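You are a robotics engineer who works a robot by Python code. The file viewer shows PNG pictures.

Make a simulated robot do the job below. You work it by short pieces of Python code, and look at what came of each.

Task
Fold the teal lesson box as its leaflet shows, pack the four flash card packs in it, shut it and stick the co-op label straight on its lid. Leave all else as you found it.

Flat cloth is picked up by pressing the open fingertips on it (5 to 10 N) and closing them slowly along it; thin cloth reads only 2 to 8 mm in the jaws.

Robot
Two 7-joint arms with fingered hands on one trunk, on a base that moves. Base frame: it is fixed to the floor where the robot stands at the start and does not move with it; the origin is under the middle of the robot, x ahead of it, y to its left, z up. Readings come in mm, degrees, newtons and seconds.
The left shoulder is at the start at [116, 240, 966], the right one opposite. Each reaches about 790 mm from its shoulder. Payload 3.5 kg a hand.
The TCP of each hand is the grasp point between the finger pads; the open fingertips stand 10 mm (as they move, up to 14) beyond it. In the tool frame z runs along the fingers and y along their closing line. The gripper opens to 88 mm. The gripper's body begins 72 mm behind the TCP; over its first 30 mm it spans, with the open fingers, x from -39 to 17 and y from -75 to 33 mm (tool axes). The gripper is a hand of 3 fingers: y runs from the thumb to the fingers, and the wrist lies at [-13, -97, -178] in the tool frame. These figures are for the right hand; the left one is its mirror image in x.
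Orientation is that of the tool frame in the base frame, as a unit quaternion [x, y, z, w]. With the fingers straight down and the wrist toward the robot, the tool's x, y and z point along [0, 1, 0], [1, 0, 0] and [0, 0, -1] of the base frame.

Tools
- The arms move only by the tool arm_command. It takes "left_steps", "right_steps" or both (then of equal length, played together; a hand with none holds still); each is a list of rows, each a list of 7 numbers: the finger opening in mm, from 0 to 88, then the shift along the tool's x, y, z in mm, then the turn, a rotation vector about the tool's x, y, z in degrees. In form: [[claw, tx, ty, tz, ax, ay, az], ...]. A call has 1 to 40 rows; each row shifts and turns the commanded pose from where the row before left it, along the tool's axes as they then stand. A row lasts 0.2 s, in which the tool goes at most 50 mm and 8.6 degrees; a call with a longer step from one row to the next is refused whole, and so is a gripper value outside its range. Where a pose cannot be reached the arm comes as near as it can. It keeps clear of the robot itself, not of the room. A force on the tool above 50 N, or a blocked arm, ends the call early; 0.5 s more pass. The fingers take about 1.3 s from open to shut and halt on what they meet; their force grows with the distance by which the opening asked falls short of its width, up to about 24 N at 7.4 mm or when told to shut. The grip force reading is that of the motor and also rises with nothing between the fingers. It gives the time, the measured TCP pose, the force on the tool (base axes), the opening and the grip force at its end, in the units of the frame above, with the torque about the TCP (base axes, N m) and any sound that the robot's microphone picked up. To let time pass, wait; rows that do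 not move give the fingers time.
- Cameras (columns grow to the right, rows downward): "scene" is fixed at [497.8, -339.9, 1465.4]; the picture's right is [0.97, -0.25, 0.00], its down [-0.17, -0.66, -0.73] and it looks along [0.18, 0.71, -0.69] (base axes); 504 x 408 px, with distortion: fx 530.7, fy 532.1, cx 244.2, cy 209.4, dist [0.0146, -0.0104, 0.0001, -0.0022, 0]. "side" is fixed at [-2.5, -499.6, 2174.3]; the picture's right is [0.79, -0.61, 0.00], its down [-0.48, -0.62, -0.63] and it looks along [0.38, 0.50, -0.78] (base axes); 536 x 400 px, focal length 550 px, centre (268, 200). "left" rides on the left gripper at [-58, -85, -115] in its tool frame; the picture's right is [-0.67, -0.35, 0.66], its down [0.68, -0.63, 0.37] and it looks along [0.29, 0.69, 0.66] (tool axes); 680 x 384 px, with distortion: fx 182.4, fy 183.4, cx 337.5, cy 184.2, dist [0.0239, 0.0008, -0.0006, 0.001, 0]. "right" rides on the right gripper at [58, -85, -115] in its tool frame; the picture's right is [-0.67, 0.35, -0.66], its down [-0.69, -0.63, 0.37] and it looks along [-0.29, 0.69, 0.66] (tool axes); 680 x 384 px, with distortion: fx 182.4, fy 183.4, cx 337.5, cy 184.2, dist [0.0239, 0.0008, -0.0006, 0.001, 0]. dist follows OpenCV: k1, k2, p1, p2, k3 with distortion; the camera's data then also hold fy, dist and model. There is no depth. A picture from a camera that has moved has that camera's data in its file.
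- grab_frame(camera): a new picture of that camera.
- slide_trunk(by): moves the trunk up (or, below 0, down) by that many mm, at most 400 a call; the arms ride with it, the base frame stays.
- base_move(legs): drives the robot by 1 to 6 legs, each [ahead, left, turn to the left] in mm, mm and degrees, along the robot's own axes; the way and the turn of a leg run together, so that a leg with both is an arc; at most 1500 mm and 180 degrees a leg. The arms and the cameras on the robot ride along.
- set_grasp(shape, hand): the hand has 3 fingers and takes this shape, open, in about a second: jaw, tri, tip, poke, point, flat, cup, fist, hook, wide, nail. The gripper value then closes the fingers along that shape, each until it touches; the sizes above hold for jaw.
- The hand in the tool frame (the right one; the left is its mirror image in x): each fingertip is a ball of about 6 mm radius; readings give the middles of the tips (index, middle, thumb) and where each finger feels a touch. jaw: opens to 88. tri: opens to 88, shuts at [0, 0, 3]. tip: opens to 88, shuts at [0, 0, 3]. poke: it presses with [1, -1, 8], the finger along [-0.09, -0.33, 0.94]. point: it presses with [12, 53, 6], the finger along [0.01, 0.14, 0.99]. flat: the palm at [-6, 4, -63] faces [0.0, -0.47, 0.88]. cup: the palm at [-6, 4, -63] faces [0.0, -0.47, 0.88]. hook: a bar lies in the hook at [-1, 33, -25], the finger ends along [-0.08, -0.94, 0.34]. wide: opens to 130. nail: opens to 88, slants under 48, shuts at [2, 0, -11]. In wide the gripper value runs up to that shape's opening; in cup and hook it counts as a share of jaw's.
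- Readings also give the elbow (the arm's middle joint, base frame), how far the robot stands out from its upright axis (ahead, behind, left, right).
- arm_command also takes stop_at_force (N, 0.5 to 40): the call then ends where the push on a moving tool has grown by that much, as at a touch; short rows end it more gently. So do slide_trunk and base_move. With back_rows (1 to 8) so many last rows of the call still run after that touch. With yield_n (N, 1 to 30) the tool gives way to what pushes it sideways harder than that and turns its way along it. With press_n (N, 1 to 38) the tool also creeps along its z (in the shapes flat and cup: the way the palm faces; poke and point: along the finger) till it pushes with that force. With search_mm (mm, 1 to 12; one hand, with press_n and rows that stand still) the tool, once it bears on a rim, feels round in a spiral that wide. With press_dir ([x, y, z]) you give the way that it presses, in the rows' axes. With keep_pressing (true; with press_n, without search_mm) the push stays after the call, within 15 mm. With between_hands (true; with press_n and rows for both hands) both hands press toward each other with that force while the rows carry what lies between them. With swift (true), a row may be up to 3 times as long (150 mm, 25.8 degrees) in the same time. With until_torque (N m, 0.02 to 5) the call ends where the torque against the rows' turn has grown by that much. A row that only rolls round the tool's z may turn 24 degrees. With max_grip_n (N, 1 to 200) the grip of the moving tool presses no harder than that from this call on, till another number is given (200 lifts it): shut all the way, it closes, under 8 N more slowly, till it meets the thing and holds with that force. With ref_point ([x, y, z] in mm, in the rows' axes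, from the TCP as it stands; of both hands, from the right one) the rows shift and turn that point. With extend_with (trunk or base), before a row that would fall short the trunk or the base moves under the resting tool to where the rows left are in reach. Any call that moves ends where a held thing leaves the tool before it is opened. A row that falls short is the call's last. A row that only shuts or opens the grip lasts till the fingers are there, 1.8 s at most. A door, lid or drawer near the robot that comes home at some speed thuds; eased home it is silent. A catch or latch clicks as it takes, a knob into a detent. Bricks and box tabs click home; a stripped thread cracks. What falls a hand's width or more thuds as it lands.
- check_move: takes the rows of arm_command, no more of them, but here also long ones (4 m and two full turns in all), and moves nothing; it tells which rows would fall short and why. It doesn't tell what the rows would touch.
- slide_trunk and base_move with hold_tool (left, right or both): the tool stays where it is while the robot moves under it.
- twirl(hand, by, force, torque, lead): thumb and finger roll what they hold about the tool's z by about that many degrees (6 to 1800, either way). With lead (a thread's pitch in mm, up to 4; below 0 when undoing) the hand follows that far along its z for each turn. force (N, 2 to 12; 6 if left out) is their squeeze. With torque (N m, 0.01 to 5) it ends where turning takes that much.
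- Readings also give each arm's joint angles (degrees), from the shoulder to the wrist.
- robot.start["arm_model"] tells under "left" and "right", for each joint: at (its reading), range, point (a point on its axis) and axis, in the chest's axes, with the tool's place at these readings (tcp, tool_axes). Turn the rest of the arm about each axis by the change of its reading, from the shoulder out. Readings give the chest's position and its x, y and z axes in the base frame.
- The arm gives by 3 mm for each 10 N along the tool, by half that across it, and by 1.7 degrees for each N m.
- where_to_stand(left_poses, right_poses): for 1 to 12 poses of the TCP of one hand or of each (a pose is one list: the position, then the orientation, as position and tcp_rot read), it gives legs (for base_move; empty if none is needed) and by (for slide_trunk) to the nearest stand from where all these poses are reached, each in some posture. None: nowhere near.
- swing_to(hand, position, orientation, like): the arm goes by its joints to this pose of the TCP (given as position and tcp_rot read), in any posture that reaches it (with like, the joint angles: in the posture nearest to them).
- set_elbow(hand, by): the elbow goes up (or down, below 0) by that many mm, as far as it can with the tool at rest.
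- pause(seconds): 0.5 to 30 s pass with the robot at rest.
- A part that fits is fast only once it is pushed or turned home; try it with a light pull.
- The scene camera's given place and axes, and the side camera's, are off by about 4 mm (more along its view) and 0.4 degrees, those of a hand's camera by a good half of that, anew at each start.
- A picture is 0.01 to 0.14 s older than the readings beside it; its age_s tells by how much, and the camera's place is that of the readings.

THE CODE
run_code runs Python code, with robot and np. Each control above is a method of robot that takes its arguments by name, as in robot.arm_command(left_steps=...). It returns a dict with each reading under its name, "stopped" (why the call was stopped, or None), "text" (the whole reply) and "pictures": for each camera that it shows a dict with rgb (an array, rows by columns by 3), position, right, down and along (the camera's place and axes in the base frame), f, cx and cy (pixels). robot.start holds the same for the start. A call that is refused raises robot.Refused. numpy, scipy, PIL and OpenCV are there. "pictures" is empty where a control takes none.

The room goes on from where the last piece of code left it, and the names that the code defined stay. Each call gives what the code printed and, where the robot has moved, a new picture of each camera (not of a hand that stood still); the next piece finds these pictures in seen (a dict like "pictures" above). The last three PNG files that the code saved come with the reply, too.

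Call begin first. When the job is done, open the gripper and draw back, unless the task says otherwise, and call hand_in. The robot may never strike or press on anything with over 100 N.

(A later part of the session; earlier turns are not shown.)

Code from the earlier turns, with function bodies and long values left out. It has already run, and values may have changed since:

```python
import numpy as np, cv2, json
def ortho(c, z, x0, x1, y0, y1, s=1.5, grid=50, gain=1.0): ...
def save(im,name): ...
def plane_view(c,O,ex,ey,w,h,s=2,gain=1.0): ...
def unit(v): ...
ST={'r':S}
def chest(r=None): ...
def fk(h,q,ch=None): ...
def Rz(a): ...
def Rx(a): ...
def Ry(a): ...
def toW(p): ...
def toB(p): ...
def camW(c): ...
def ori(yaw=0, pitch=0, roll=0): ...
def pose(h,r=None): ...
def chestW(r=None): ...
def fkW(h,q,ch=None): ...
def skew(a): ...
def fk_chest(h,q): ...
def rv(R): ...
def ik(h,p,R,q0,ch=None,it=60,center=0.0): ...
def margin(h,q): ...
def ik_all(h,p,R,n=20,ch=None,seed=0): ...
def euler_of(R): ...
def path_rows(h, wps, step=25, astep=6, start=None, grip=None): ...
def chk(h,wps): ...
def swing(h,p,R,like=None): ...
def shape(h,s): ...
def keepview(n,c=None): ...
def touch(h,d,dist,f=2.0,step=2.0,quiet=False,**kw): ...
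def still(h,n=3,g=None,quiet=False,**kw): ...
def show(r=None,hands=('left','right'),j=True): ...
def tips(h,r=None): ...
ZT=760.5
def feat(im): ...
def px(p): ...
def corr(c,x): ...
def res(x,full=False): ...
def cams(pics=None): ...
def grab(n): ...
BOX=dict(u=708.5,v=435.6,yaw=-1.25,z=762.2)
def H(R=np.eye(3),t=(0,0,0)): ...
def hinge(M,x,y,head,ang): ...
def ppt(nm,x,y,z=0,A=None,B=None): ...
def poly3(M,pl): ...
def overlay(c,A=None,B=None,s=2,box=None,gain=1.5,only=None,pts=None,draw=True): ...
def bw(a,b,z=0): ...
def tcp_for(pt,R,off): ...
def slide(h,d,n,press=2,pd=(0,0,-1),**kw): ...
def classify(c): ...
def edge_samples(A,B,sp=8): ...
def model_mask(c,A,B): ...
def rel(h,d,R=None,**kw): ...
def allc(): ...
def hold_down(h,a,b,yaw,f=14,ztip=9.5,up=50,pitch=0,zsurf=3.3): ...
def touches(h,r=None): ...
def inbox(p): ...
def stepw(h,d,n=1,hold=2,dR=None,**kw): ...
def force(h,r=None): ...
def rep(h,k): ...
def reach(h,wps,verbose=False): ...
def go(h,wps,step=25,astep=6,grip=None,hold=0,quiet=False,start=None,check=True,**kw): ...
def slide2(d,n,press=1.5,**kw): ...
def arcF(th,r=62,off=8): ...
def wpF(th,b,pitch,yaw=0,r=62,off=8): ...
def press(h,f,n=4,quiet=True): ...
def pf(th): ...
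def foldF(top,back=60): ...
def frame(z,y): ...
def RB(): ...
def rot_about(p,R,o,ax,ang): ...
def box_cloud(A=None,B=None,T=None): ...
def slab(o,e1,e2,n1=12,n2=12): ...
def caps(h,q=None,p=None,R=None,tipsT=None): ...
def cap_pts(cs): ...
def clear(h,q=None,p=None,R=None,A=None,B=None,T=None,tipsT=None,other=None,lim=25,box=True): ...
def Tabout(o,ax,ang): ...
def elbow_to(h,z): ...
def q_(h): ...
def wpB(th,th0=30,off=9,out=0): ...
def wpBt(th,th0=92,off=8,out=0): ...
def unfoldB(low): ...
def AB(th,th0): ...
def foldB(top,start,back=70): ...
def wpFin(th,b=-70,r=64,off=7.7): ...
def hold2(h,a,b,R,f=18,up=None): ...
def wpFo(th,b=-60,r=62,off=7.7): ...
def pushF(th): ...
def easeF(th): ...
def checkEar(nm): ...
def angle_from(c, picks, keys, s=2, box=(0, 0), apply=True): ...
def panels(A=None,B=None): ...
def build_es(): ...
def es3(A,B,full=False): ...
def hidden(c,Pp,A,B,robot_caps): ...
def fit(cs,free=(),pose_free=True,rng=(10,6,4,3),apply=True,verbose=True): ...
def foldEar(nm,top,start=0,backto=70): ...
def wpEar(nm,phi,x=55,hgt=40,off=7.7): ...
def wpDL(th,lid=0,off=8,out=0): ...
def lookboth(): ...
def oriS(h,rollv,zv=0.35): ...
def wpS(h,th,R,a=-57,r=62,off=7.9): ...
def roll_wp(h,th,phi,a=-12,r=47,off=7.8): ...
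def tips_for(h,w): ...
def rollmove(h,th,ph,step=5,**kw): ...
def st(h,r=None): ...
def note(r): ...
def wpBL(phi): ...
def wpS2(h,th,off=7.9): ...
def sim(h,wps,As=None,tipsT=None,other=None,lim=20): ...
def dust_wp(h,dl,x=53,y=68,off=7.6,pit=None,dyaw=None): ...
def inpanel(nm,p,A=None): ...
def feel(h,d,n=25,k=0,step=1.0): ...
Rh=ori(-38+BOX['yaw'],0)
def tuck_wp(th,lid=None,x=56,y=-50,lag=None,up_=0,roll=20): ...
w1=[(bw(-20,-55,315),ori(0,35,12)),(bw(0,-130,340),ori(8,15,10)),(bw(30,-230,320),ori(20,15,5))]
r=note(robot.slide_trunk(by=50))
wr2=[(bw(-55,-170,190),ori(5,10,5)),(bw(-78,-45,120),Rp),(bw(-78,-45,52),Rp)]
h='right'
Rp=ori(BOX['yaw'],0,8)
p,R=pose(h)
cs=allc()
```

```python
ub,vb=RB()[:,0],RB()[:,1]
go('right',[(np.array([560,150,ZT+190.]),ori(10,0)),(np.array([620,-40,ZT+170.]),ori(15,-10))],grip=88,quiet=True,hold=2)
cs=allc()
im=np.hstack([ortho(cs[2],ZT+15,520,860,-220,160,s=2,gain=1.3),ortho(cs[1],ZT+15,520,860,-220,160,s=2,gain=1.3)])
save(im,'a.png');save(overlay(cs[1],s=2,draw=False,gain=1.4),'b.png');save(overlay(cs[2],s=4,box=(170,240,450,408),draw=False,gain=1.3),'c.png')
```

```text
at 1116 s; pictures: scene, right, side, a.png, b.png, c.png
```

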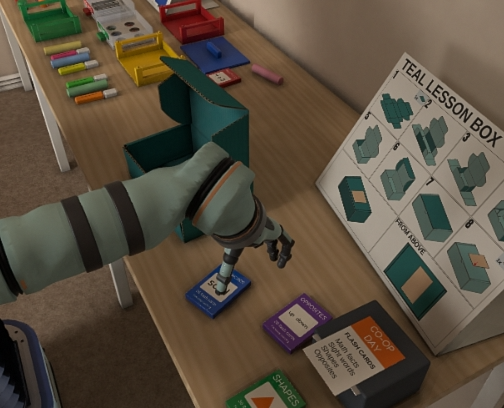

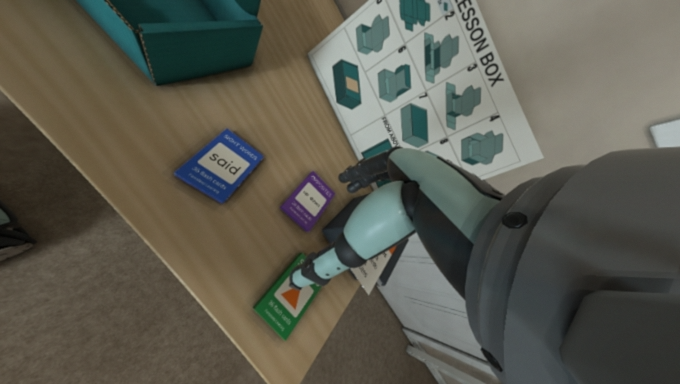

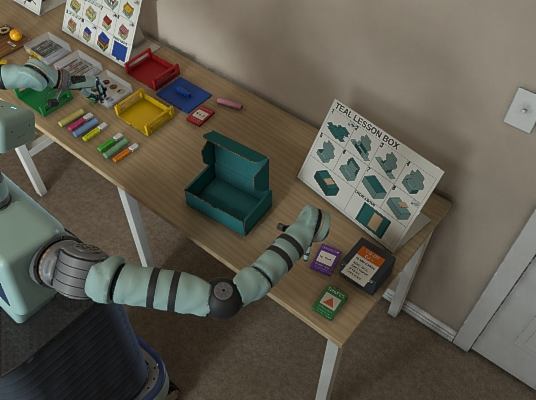

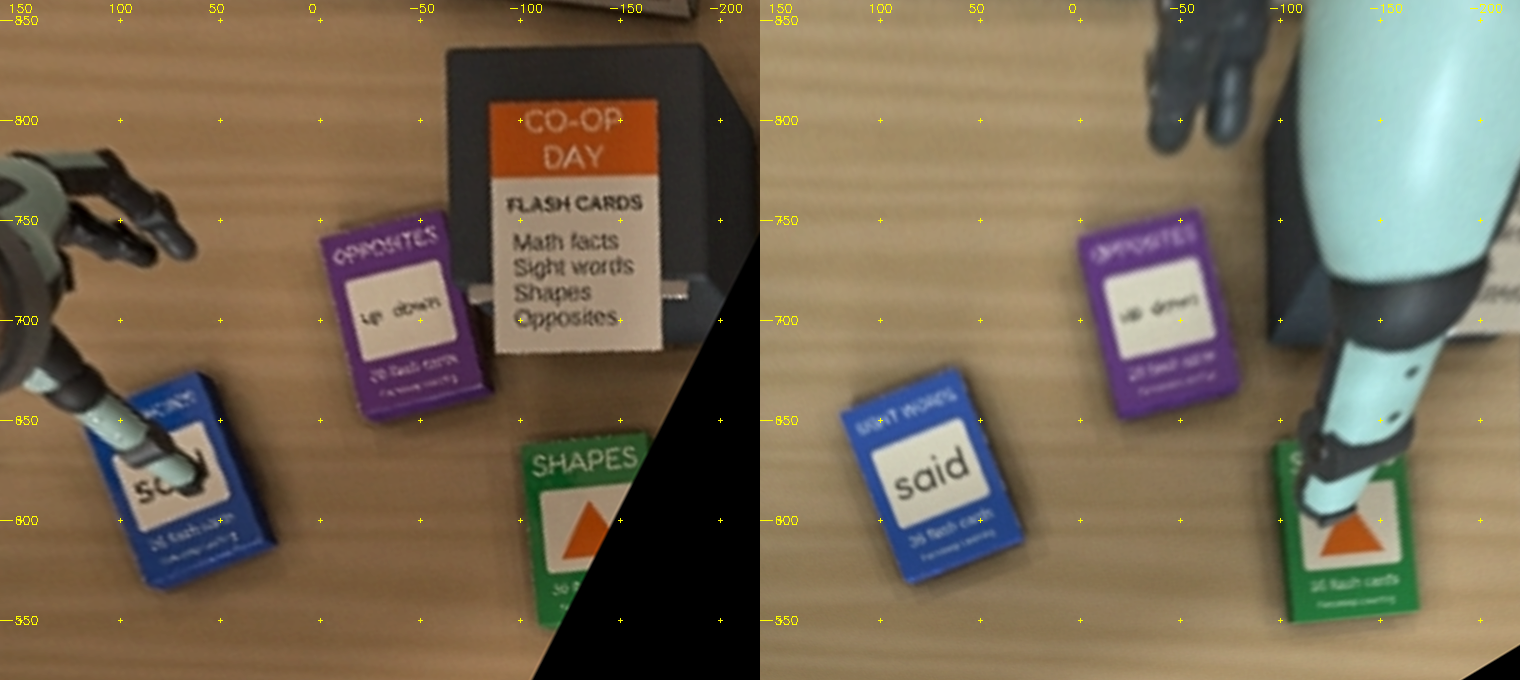

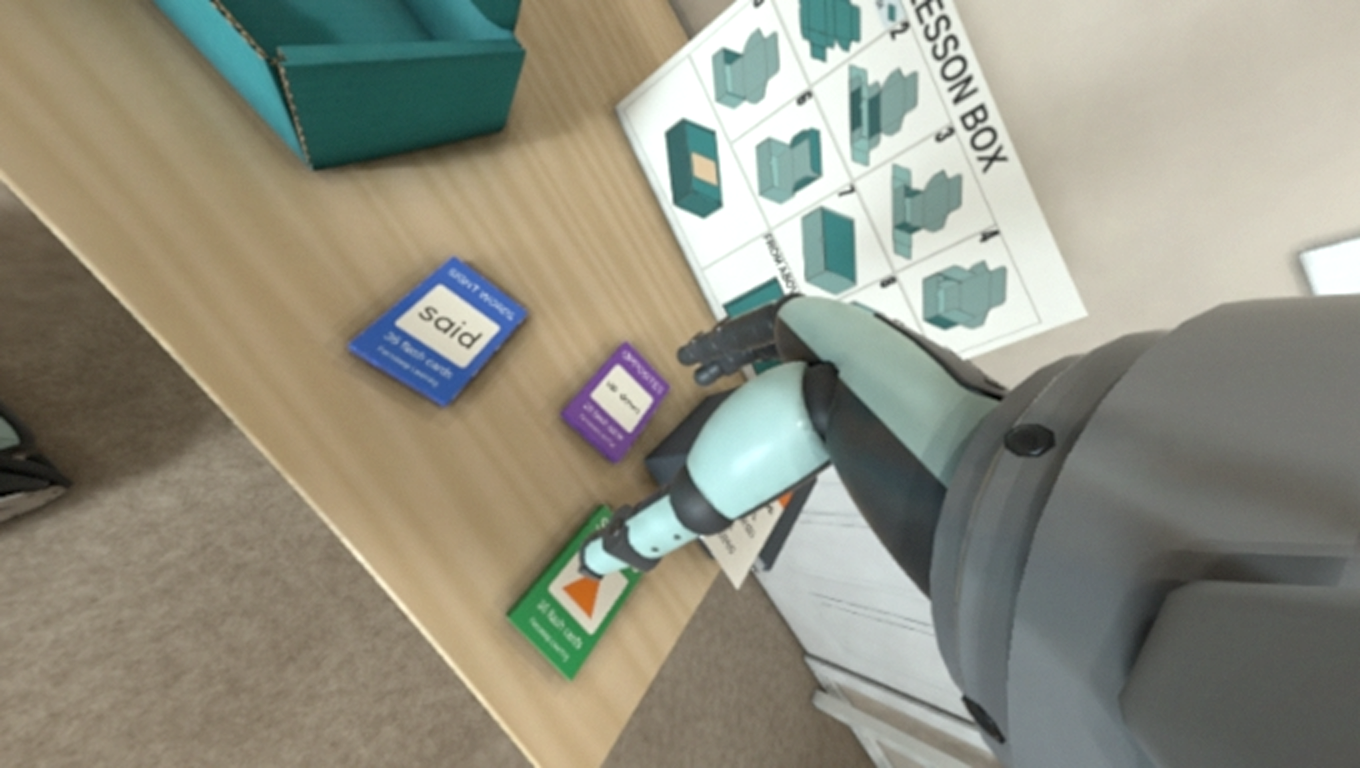

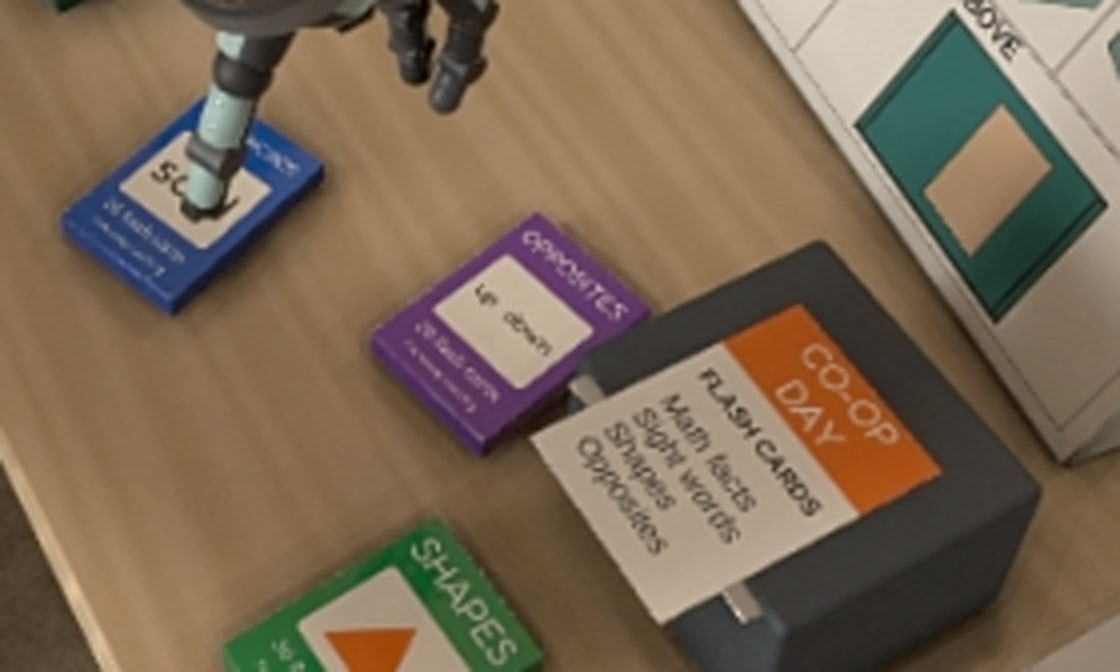

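```python
PACK={'blue':(622,74,22),'purple':(703.4,-39.5,13.3),'green':(597,-133,5.5)}
go('right',[(np.array([560,-20,ZT+260.]),ori(15,0))],quiet=True)
go('left',[(np.array([740,640,ZT+200.]),ori(-15,10))],grip=88,quiet=True,hold=2)
cs=allc()
im=np.hstack([ortho(cs[k],ZT+15,820,1100,590,830,s=2,gain=1.3) for k in (2,0,3)])
save(im,'a.png');print(chestW(),ST['r']['text'][-900:])
```

```text
(array([  57.1,  446.6, 1167.2]), array([[ 1. ,  0. ,  0.1],
       [-0. ,  1. , -0. ],
       [-0.1,  0. ,  1. ]]))  49.4, 1.6], [9.0, 50.2, 3.2], [0.4, -50.5, 0.6]]
left_joint angles: [67.9, 45.6, -47.4, 72.5, 69.9, -61.7, 41.0]
left_elbow: [188.9, 887.8, 1094.3]
right_position: [551.1, 97.6, 1022.9]
right_tcp_rot: [0.522, 0.853, -0.002, 0.003]
right_force: [0.6, 0.6, 0.0]
right_mean force: [0.09, 0.16, -0.08]
right_moment: [0.02, -0.01, 0.01]
right_gripper_width: 80.0
right_grasp_force: 0.1
right_shape: jaw
right_fingertips: [[4.1, 50.3, 2.0], [-10.8, 49.4, 2.9], [-1.1, -49.7, 0.7]]
right_joint angles: [37.4, 94.3, -27.9, 92.7, 115.3, -62.8, 12.3]
right_elbow: [192.5, -41.1, 1194.5]
left joints allow a turn about the tool's z of: [60.0, -100.0]
trunk travel left (down, up): [-242.0, 212.0]
robot x, y, heading: [-47.0, 449.3, 11.9]
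stands out: [755.0, 248.0, 455.0, 592.0]
chest position: [-37.0, 448.7, 1167.2]
chest axes: [[0.971, 0.2052, -0.1228], [-0.2067, 0.9784, 0.0008], [0.1203, 0.0246, 0.9924]]
at 1124 s; pictures: scene, right, left, side, a.png
```

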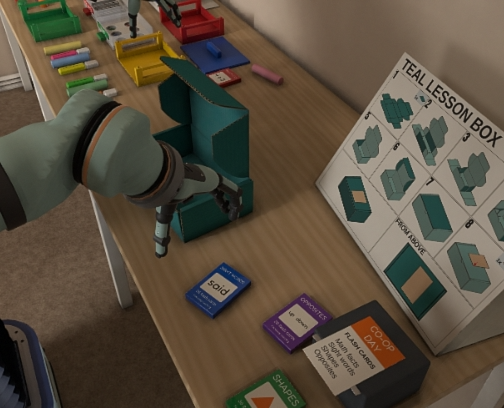

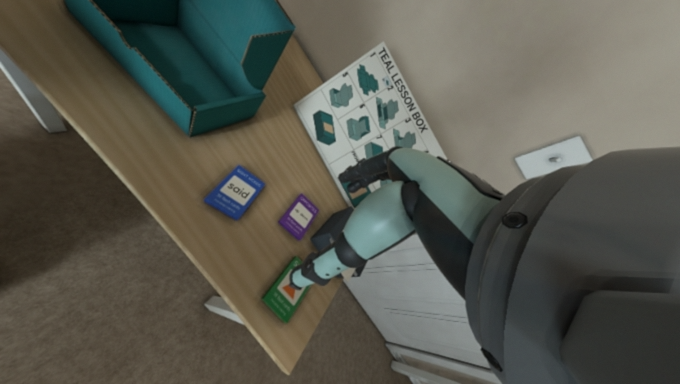

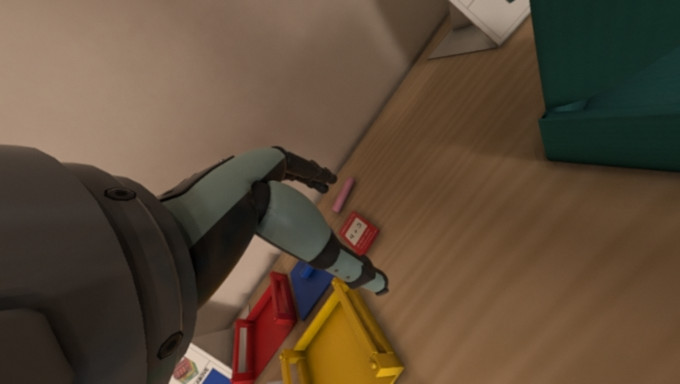

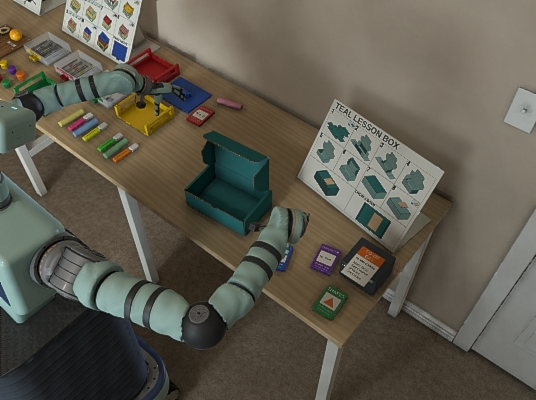

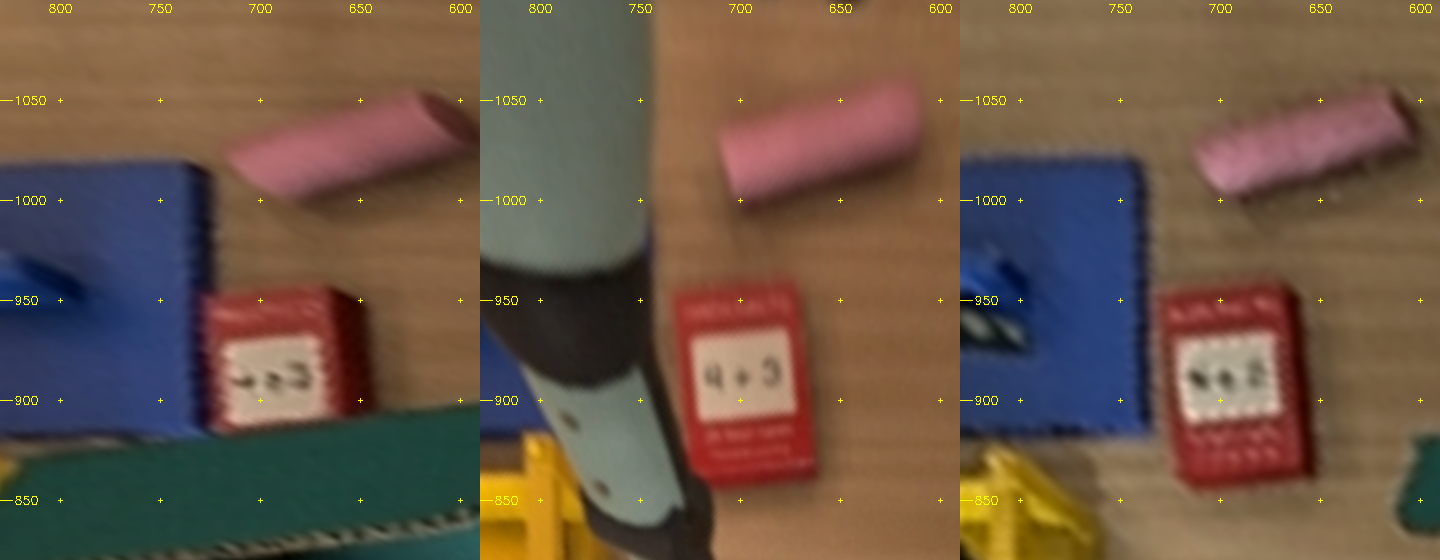

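```python
PACK['red']=(910,697,6.5)
go('left',[(np.array([560,720,ZT+330.]),ori(-25,10))],quiet=True)
go('right',[(np.array([500,0,ZT+330.]),ori(15,0))],quiet=True)
r=note(robot.base_move(legs=[[140,0,0]]));show(r,('left','right'))
print([l for l in r['text'].split('\n') if l.startswith(('robot x','stands','trunk','chest'))],chestW()[0])
```

```text
L [ 699.4  718.7 1091.2] ypr [-24.8   9.6  -0.1] F [-0.5  0.4 -0.6] w 82.6 g 0.0 q [ 57  86 -33 116 100 -68  43]
R [ 640.7   -1.  1087.9] ypr [15.1  0.1  0.3] F [ 0.7 -0.1  0.6] w 80.0 g 0.1 q [ 30 117 -26 104 133 -53   7]
['trunk travel left (down, up): [-243.0, 212.0]', 'robot x, y, heading: [91.6, 474.9, 11.8]', 'stands out: [573.0, 256.0, 581.0, 580.0]', 'chest position: [99.4, 479.1, 1165.8]', 'chest axes: [[0.971, 0.2051, -0.1226], [-0.2066, 0.9784, 0.0003], [0.12, 0.0251, 0.9925]]'] [ 196.8  448.  1165.8]
at 1132 s; pictures: scene, right, left, side
```

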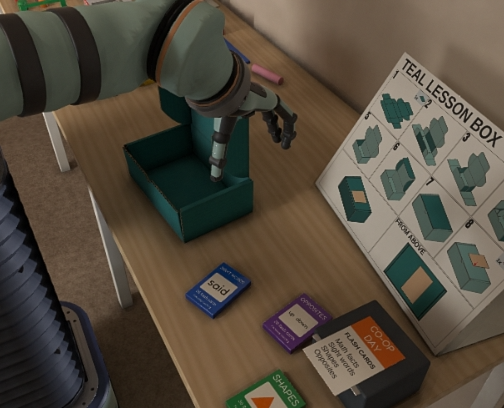

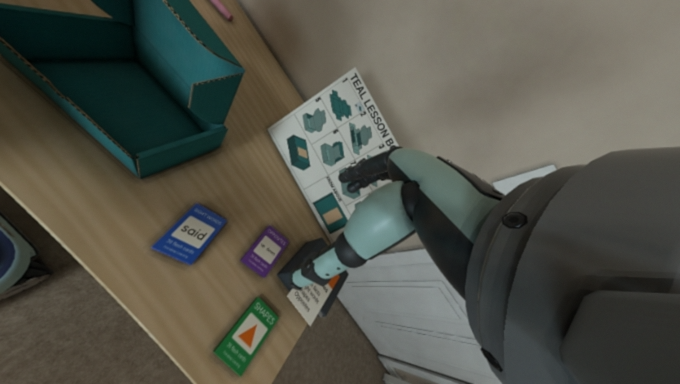

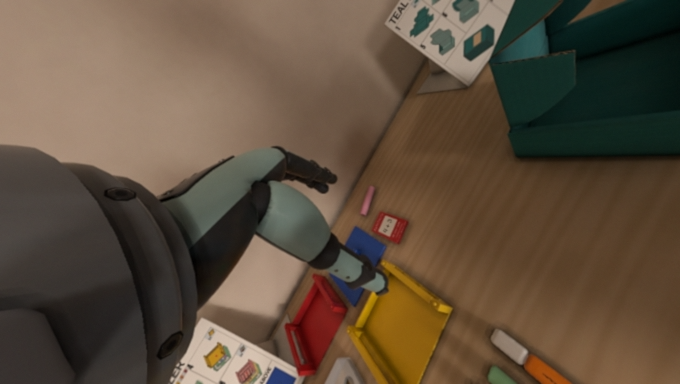

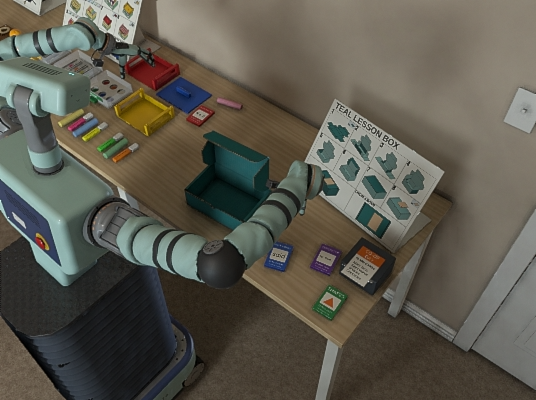

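```python
r=note(robot.slide_trunk(by=-170,hold_tool='both'));show(r,('left','right'))
print([l for l in r['text'].split('\n') if l.startswith(('robot x','stands','trunk','chest'))],chestW()[0])
print('shoulder',fkW('left',q_('left'))[2][1])
u,v,yw=PACK['red']
for roll in (-10,-20,-30):
    Rg=ori(yw-90,0,roll);print(roll,Rg[:,2].round(2))
    for m,q,e in ik_all('left',np.array([u,v,ZT+11]),Rg,n=20)[:4]: print('  ',round(m),q.round(),e.round())
```

```text
L [ 697.8  718.1 1092.1] ypr [-24.8   9.6   0.1] F [-1.6 -0.5  0.4] w 82.6 g 0.2 q [ 100   94  -25  109  135 -105   57]
R [ 639.4   -1.5 1090.2] ypr [15.1  0.2  0.3] F [-0.1  0.2  0.2] w 80.0 g 0.1 q [ 65 136 -25  92 164 -88  12]
['trunk travel left (down, up): [-73.0, 382.0]', 'robot x, y, heading: [91.4, 474.9, 11.8]', 'stands out: [573.0, 256.0, 569.0, 552.0]', 'chest position: [173.7, 495.4, 975.0]', 'chest axes: [[0.9064, 0.1914, -0.3767], [-0.2066, 0.9784, 0.0002], [0.3686, 0.0776, 0.9263]]'] [272.9 448.5 975. ]
shoulder [333.  680.3 975.5]
-10 [-0.2 -0.  -1. ]
-20 [-0.3 -0.  -0.9]
-30 [-0.5 -0.1 -0.9]
at 1137 s; pictures: scene, side
```

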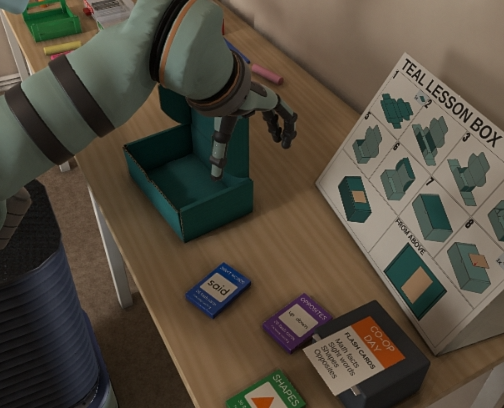

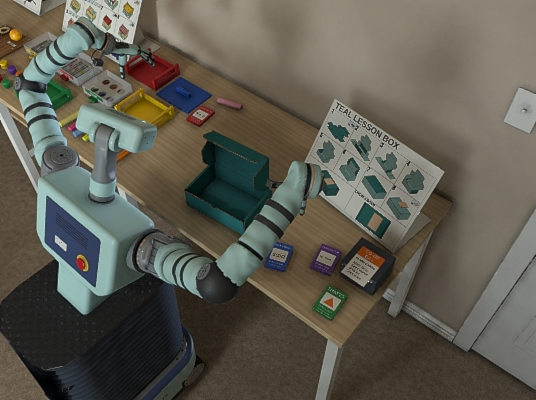

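```python
for roll in (10,20,30):
    Rg=ori(yw-90,0,roll);print(roll,Rg[:,2].round(2))
    for m,q,e in ik_all('left',np.array([u,v,ZT+11]),Rg,n=20)[:5]: print('  ',round(m),q.round(),e.round())
Rg=ori(yw-90,0,22)
wl=[(np.array([800,700,ZT+200.]),ori(-55,5,12)),(np.array([u,v,ZT+90]),Rg),(np.array([u,v,ZT+11]),Rg)]
reach('left',wl,True);chk('left',wl)
```

```text
10 [ 0.2  0.  -1. ]
   46 [ 92.  54. -55.  48. -93.  86.  76.] [596. 827. 943.]
   45 [  82.   36.   -2.   47.  103. -115.  -41.] [603. 779. 878.]
   37 [  83.   27.   19.   47.   87. -127.  -40.] [609. 743. 868.]
   34 [ 112.   11.  108.   48.  -12. -121.  -80.] [634. 645. 965.]
   34 [109.  11. 101.  48.  90. 124.  17.] [633. 646. 954.]
20 [ 0.3  0.  -0.9]
   61 [ 85.  60. -52.  63. -93.  73.  83.] [573. 860. 932.]
   59 [  73.   38.   -4.   62.  100. -105.  -45.] [580. 801. 847.]
   38 [  77.   21.   26.   63.   81. -126.  -44.] [594. 729. 828.]
   34 [ 87.  61. -56.  63. 130. -70. -58.] [573. 862. 941.]
   29 [ 118.   62. -118.   63.  -28.   50.   66.] [ 585.  835. 1042.]
30 [ 0.5  0.1 -0.9]
   70 [ 80.  64. -49.  74. -94.  60.  89.] [552. 884. 924.]
   69 [ 88.  68. -66.  75. -80.  51.  88.] [554. 886. 958.]
   62 [ 66.  39.  -3.  73.  94. -95. -50.] [558. 816. 821.]
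   39 [ 86.  67. -62.  75. 125. -53. -64.] [554. 886. 950.]
   39 [ 113.   69. -108.   75.  -38.   35.   72.] [ 565.  866. 1033.]
    [800.  700.  960.5] q [ 82  76 -25  99 121 -92  11] err 0.0 elbow [515.6 921.5 980.3] wrist [ 715.6  777.6 1128. ]
    [910.  697.  850.5] q [ 82  52 -23  65 115 -97 -41] err 0.0 elbow [582.7 840.5 914.5] wrist [ 844.5  787.  1020.2]
    [910.  697.  771.5] q [ 74  48 -20  65 109 -90 -48] err 0.0 elbow [570.7 837.1 869.9] wrist [844.5 787.  941.2]
every row is in reach
left fingertips at the last pose, as now bent (base frame): [[758.0, 821.0, 766.0], [771.0, 825.0, 770.0], [731.0, 917.0, 769.0]]
at 1139 s; pictures: scene, side
```

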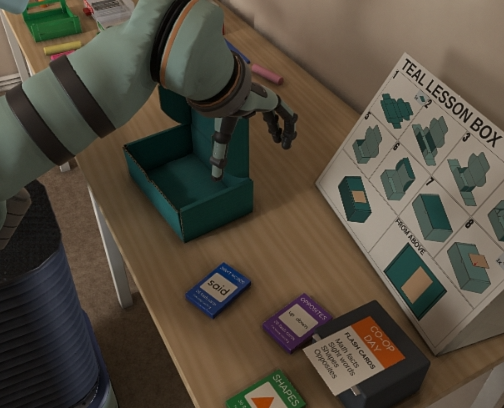

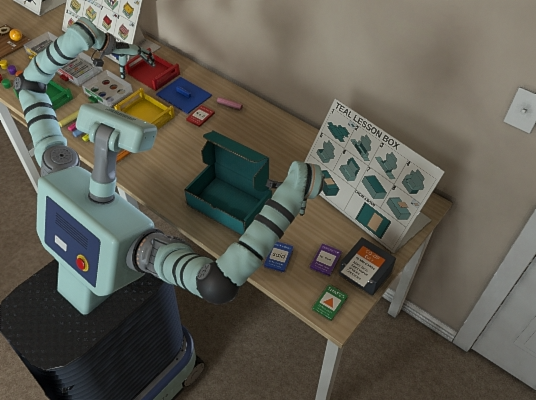

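```python
h='left'
Rg=ori(yw-90,0,12)
wl=[(np.array([800,700,ZT+220.]),ori(-55,5,8)),(np.array([u,v,ZT+75]),Rg)]
go(h,wl,grip=72,hold=2)
print(ST['r']['left_elbow'],clear(h,q_(h),*pose(h),lim=60))
cs=allc()
im=np.hstack([ortho(cs[0],ZT+z,820,1060,610,810,s=3,gain=1.4) for z in (15,5)])
save(im,'a.png')
```

```text
L [911.1 695.  833.1] ypr [-83.3   0.3  11.7] F [ 0.5 -0.  -0.3] w 72.9 g 0.2 q [  88   49  -25   53  122 -106  -38]
[415.6, 926.1, 929.4] {'thumb': ('tray', 34)}
at 1146 s; pictures: scene, left, side, a.png
```

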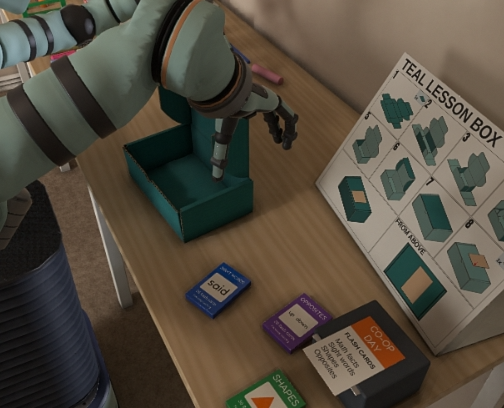

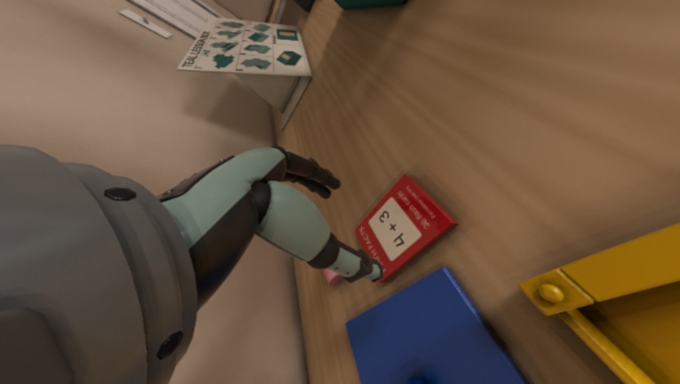

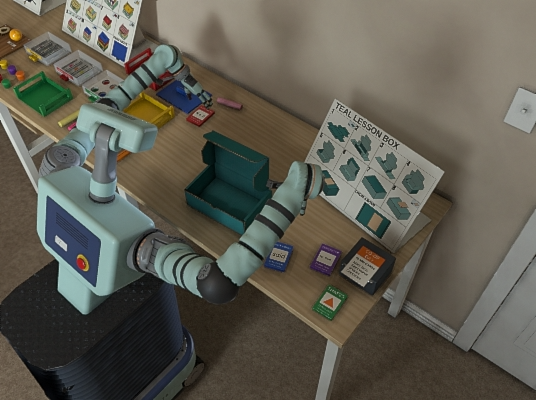

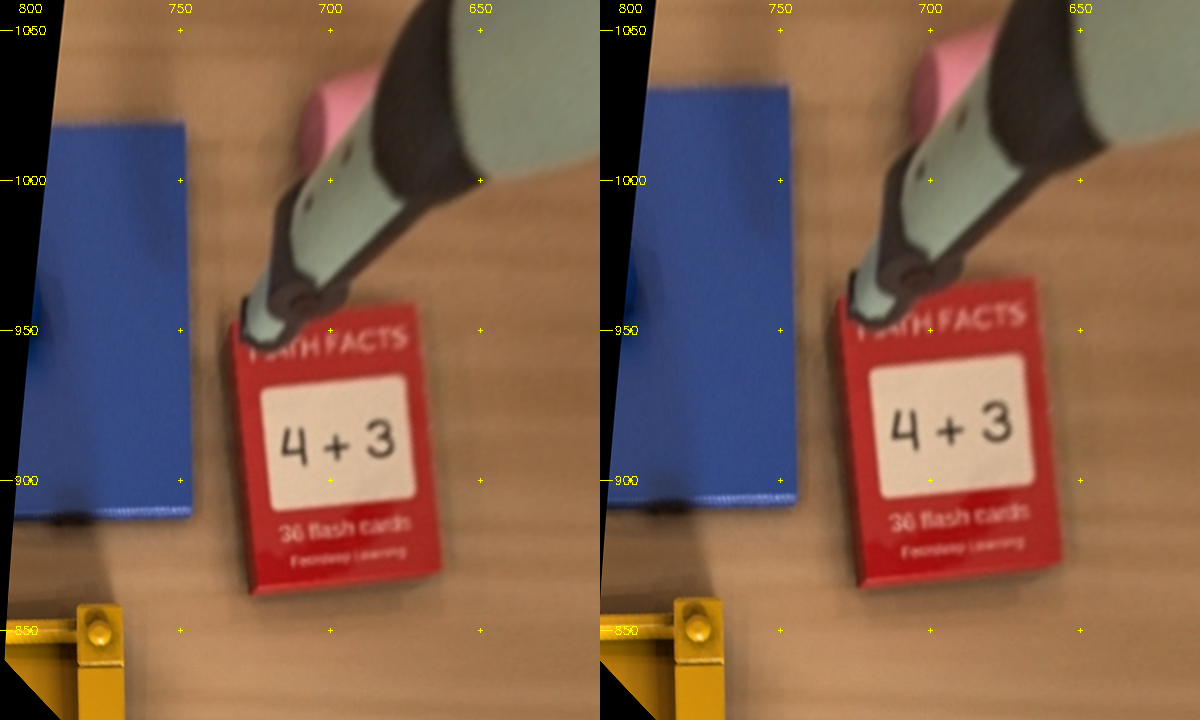

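```python
Rg=ori(5.3-90,0,12)
go(h,[(np.array([911,697,ZT+35]),Rg)],grip=71,step=12,quiet=True,hold=2)
r=go(h,[(np.array([911,697,ZT+11.5]),Rg)],step=4,stop_at_force=3,hold=2)
print(tips(h)-[0,0,ZT],touches(h))
```

```text
L [911.2 696.1 772.5] ypr [-85.2   0.   12.1] F [-0.2 -0.3  0.2] w 72.9 g 0.2 q [  82   46  -24   52  118 -101  -46]
[[910.3 653.6   6.6]
 [923.5 654.6  11.1]
 [908.2 737.1   9.3]] [None, None, None]
at 1151 s; pictures: scene, left, side
```

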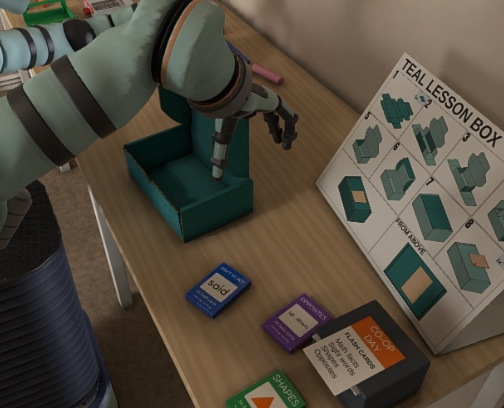

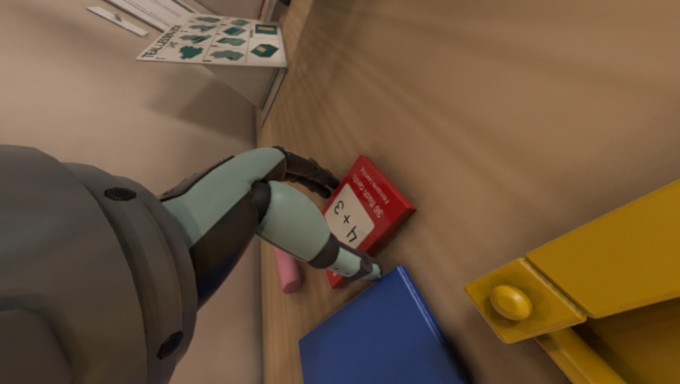

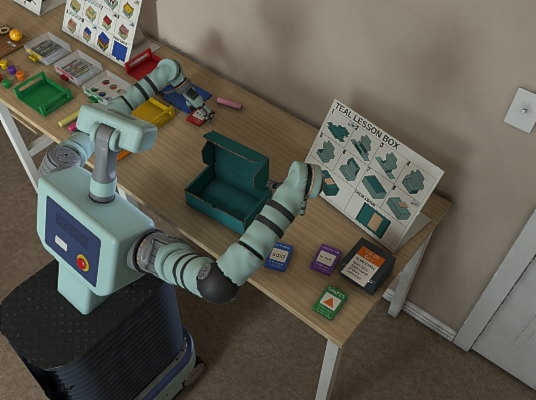

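```python
def gs(h):
    r=ST['r'];print('tcp',(pose(h)[0]-[0,0,ZT]).round(1),'F',force(h),'w',r[h+'_gripper_width'],'g',r[h+'_grasp_force'],[None if x is None else (x-[0,0,ZT]).round(1) for x in touches(h)],r['stopped'] or '')
still(h,3,g=56,quiet=True);gs(h)
rel(h,(0,0,25),step=5,quiet=True,hold=4);gs(h);print([l for l in ST['r']['text'].split('\n') if 'mean' in l])
```

```text
tcp [911.3 696.3  12. ] F [ 0.2 -0.1  0.1] w 57.8 g 10.9 [array([909.6, 665.6,   7.8]), array([923. , 667.1,  10.8]), array([909.1, 728.6,   9.3])] 
tcp [910.7 696.6  37.8] F [-0.1  0.1 -0.5] w 58.5 g 7.5 [array([908.1, 665.6,  33.5]), array([922.2, 666.8,  36.9]), array([908.9, 729.1,  35.6])] 
['left_mean force: [-0.12, 0.05, -0.49]', 'right_mean force: [0.21, 0.05, 0.03]']
at 1157 s; pictures: scene, left, side
```

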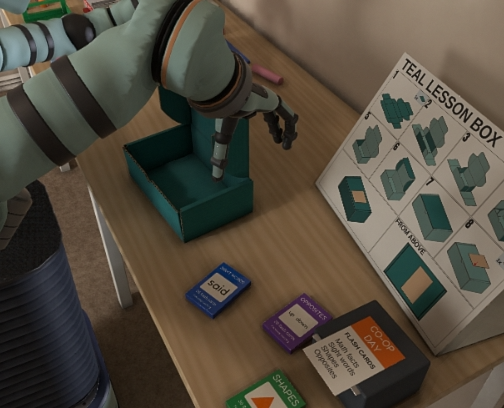

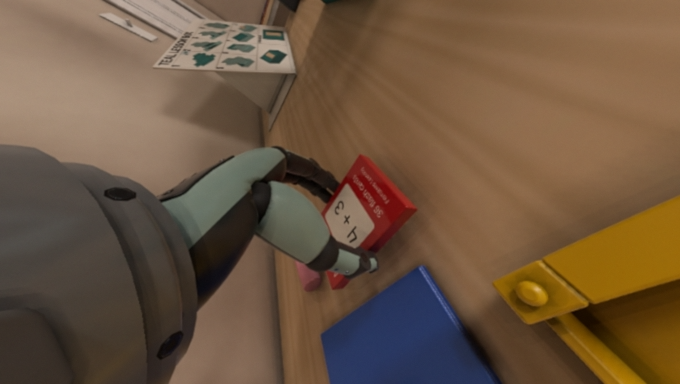

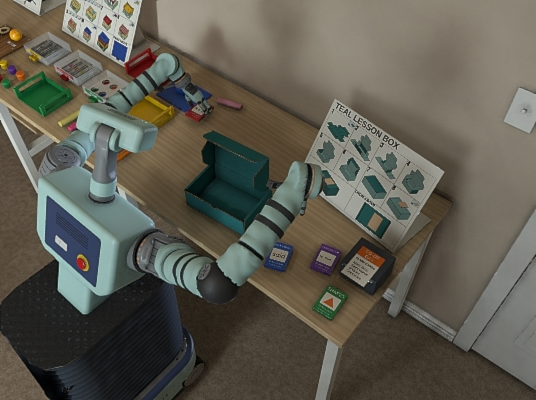

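```python
HELD={}
def set_held(h,c,yaw,p,R): HELD[h]=(R.T@(np.array(c,float)-p),R.T@Rz(yaw))
def place_pose(h,c,yaw):
    o,Q=HELD[h];R=Rz(yaw)@Q.T;return np.array(c,float)-R@o,R
set_held(h,(912,697.2,ZT+7.5),5.3,np.array([911.3,696.3,ZT+12]),pose(h)[1])
still(h,2,g=53,quiet=True);gs(h)
go(h,[(np.array([900,690,ZT+110]),Rg),(np.array([790,640,ZT+170]),ori(-50,0,12)),(np.array([690,630,ZT+180]),ori(-20,0,12))],step=20,astep=5,hold=1);gs(h)
r=note(robot.slide_trunk(by=130,hold_tool='both'));show(r,('left','right'));gs(h);print(chestW()[0])
```

```text
tcp [910.8 696.6  37.9] F [ 0.1  0.  -0.8] w 57.9 g 16.2 [array([909.5, 665.2,  34. ]), array([922.9, 666.4,  36.3]), array([909.1, 729.9,  35.3])] 
L [691.8 628.4 939.1] ypr [-20.   -0.1  12.4] F [ 0.   0.1 -1.9] w 57.6 g 15.5 q [ 104   79  -47  132  116 -113   90]
  | left_touch: [[-4.6, 30.9, 2.8], [9.3, 30.7, 3.0], [-0.2, -33.1, 2.7]]
tcp [691.8 628.4 178.6] F [ 0.   0.1 -1.9] w 57.6 g 15.5 [array([719.5, 614.2, 174.9]), array([723.9, 627.1, 177.6]), array([660.8, 640.1, 175.9])] 
L [692.1 628.2 938.8] ypr [-20.   -0.1  12.3] F [ 0.7 -0.6 -0.2] w 57.6 g 14.7 q [ 70  66 -56 125  79 -96  80]
R [ 640.2   -0.1 1086.9] ypr [15.1 -0.1  0.4] F [-0.6 -0.6  0.7] w 80.0 g 0.1 q [ 54 120 -40 105 138 -61  10]
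  | left_touch: [[-4.0, 30.3, 3.1], [8.6, 31.5, 3.1], [-1.5, -32.8, 3.7]]
tcp [692.1 628.2 178.3] F [ 0.7 -0.6 -0.2] w 57.6 g 14.7 [array([719.5, 614.8, 174.4]), array([724.8, 626. , 177. ]), array([661.1, 638.8, 174.4])] 
[ 210.6  446.8 1125.2]
at 1167 s; pictures: scene, left, side
```

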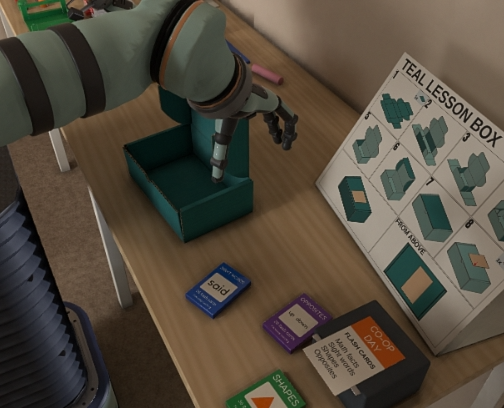

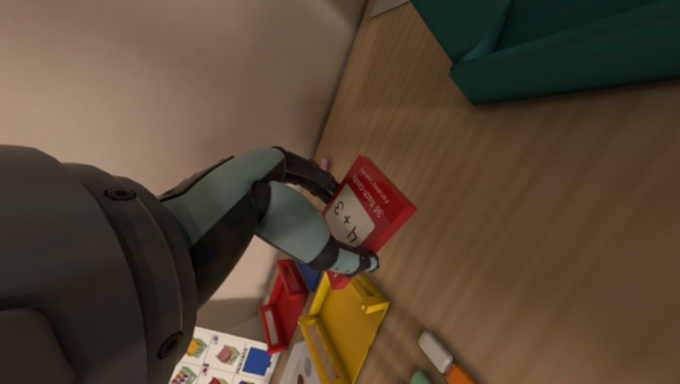

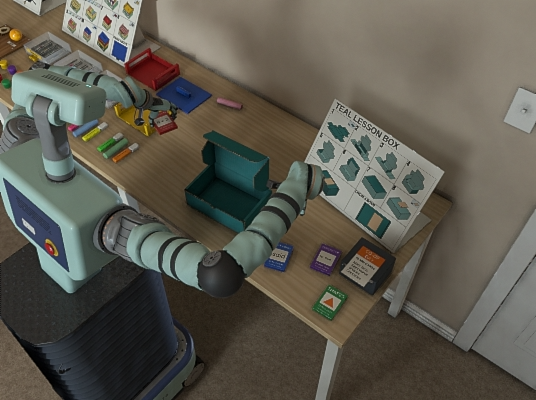

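```python
r=note(robot.base_move(legs=[[-75,-185,0]],hold_tool='left'));show(r,('left','right'));gs(h);print(chestW()[0],[l for l in r['text'].split('\n') if l.startswith('robot x')])
cs=allc();fit(cs,['F','B','lid','tuck','DL','DR'],pose_free=True,rng=(6,4,3))
ub,vb=RB()[:,0],RB()[:,1]
pp,Rpl=place_pose(h,bw(0,0,3.2+7.5),BOX['yaw']+90)
print(inbox(pp),euler_of(Rpl))
wl=[(bw(-110,200,170),ori(-8,0,12)),(bw(-110,20,130),Rpl),(bw(-10,0,115),Rpl),(pp+[0,0,4],Rpl)]
sim(h,wl,None,None,lim=25,other=caps('right',q_('right'),*pose('right')))
```

```text
L [692.2 627.4 939.9] ypr [-20.2  -0.1  12. ] F [-0.2 -0.6 -0.7] w 56.9 g 13.3 q [ 59  81 -46 100  86 -66  33]
R [ 564.2 -186.7 1088.3] ypr [14.9  0.1  0.3] F [0.1 0.6 0.2] w 80.0 g 0.0 q [ 54 120 -40 105 138 -61   9]
  | left_touch: [[-5.0, 30.8, 2.7], [8.5, 30.3, 3.2], [-0.6, -33.7, 2.0]]
tcp [692.2 627.4 179.4] F [-0.2 -0.6 -0.7] w 56.9 g 13.3 [array([719.6, 612.7, 175.7]), array([723.7, 625.3, 178. ]), array([660.5, 638.9, 177.3])] 
[ 135.8  261.7 1124.8] ['robot x, y, heading: [56.4, 279.3, 11.6]']
fit u 674.0(0.3) v 328.1(0.3) yaw 7.0(0.2) F 84.1(0.5) B 90.6(0.7) lid -0.4(1.2) tuck 63.6(0.8) DL 97.7(0.9) DR 96.5(1.4) n [43, 105, 103, 241] med 0.42
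[ 0.8 -0.8 15.2] [ 6.4  0.  12.1]
0 3/6 [-28. 247. 175.] q [ 57  86 -48 122  77 -76  63] e 0.0 {}
0 6/6 [-110.  200.  170.] q [ 60  83 -52 141  78 -97  95] e 0.0 {}
1 3/6 [-110.  110.  150.] q [  77   61  -70  135   85 -120  125] e 0.0 {}
1 6/6 [-110.   20.  130.] q [  96   41  -89  120   92 -118  145] e 0.0 {}
2 1/3 [-77.  13. 125.] q [  95   40  -89  113   88 -113  136] e 0.0 {}
2 3/3 [-10.   0. 115.] q [  92   37  -85   96   82 -104  120] e 0.0 {}
3 1/3 [-6. -0. 83.] q [  88   35  -85   93   77 -102  119] e 0.0 {}
3 3/3 [ 1. -1. 19.] q [ 79  30 -84  85  66 -97 115] e 0.0 {'palm': ('lid', 22), 'cam': ('F', 21), 'fing': ('base', 6), 'fing_table': 9, 'thumb': ('base', 7), 'thumb_table': 10}
at 1175 s; pictures: scene, right, side
```

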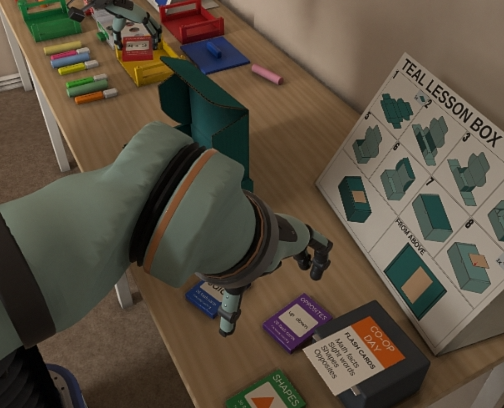

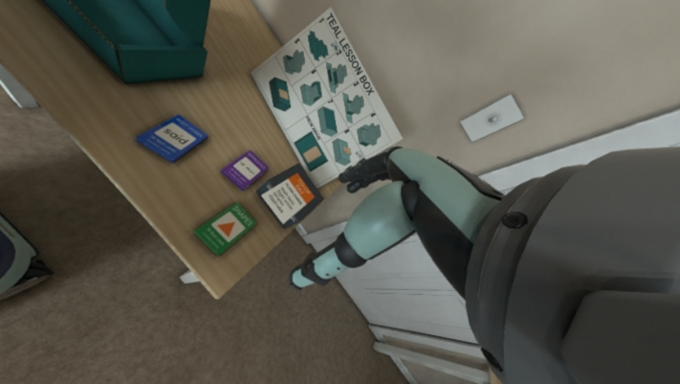

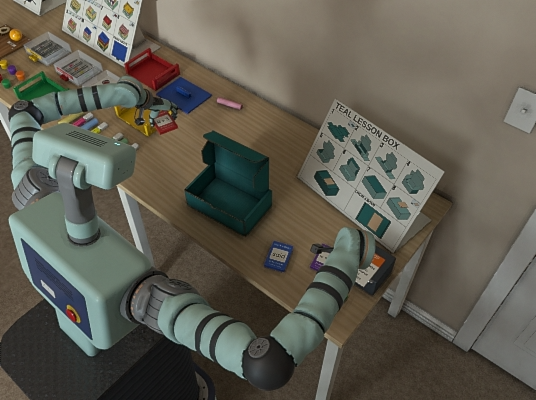

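```python
pp,Rpl=place_pose(h,bw(3,0,3.2+7.5),BOX['yaw']+90)
wl=[(bw(-55,215,165),ori(-12,0,12)),(bw(-65,90,140),ori(-3,0,12)),(bw(-50,10,120),Rpl),(bw(0,0,105),Rpl),(pp+[0,0,12],Rpl)]
sim(h,wl,None,None,lim=20)
go(h,wl,step=20,hold=2);gs(h)
cs=allc()
save(np.hstack([ortho(cs[k],ZT+30,560,790,200,460,s=2.5,gain=1.8) for k in (0,3)]),'a.png')
```

```text
0 2/4 [ -0. 255. 172.] q [ 57  83 -48 115  79 -72  54] e 0.0 {}
0 4/4 [-55. 215. 165.] q [ 59  82 -51 129  75 -85  77] e 0.0 {}
1 2/4 [-60. 152. 152.] q [  66   68  -58  128   76 -102   95] e 0.0 {}
1 4/4 [-65.  90. 140.] q [  75   56  -68  124   79 -113  113] e 0.0 {}
2 2/2 [-50.  10. 120.] q [  86   39  -78  107   84 -118  129] e 0.0 {}
3 1/1 [  0.   0. 105.] q [  84   35  -76   93   77 -109  116] e 0.0 {}
4 2/2 [ 4. -1. 27.] q [  77   30  -78   85   65 -100  112] e 0.0 {'palm': ('lid', 19), 'fing': ('base', 14), 'thumb': ('base', 15)}
L [679.5 327.5 787.5] ypr [ 6.3 -0.1 12.4] F [ 0.  -0.2 -0.7] w 58.2 g 16.7 q [  72   28  -72   86   62 -105  110]
  | left_touch: [[-5.5, 30.4, 2.8], [9.3, 30.9, 2.5], [-0.1, -33.2, 2.2]]
tcp [679.5 327.5  27. ] F [ 0.  -0.2 -0.7] w 58.2 g 16.7 [array([710.3, 326.1,  23.1]), array([709.2, 340.4,  26.5]), array([646.5, 324.2,  24.9])]
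at 1183 s; pictures: scene, left, side, a.png
```

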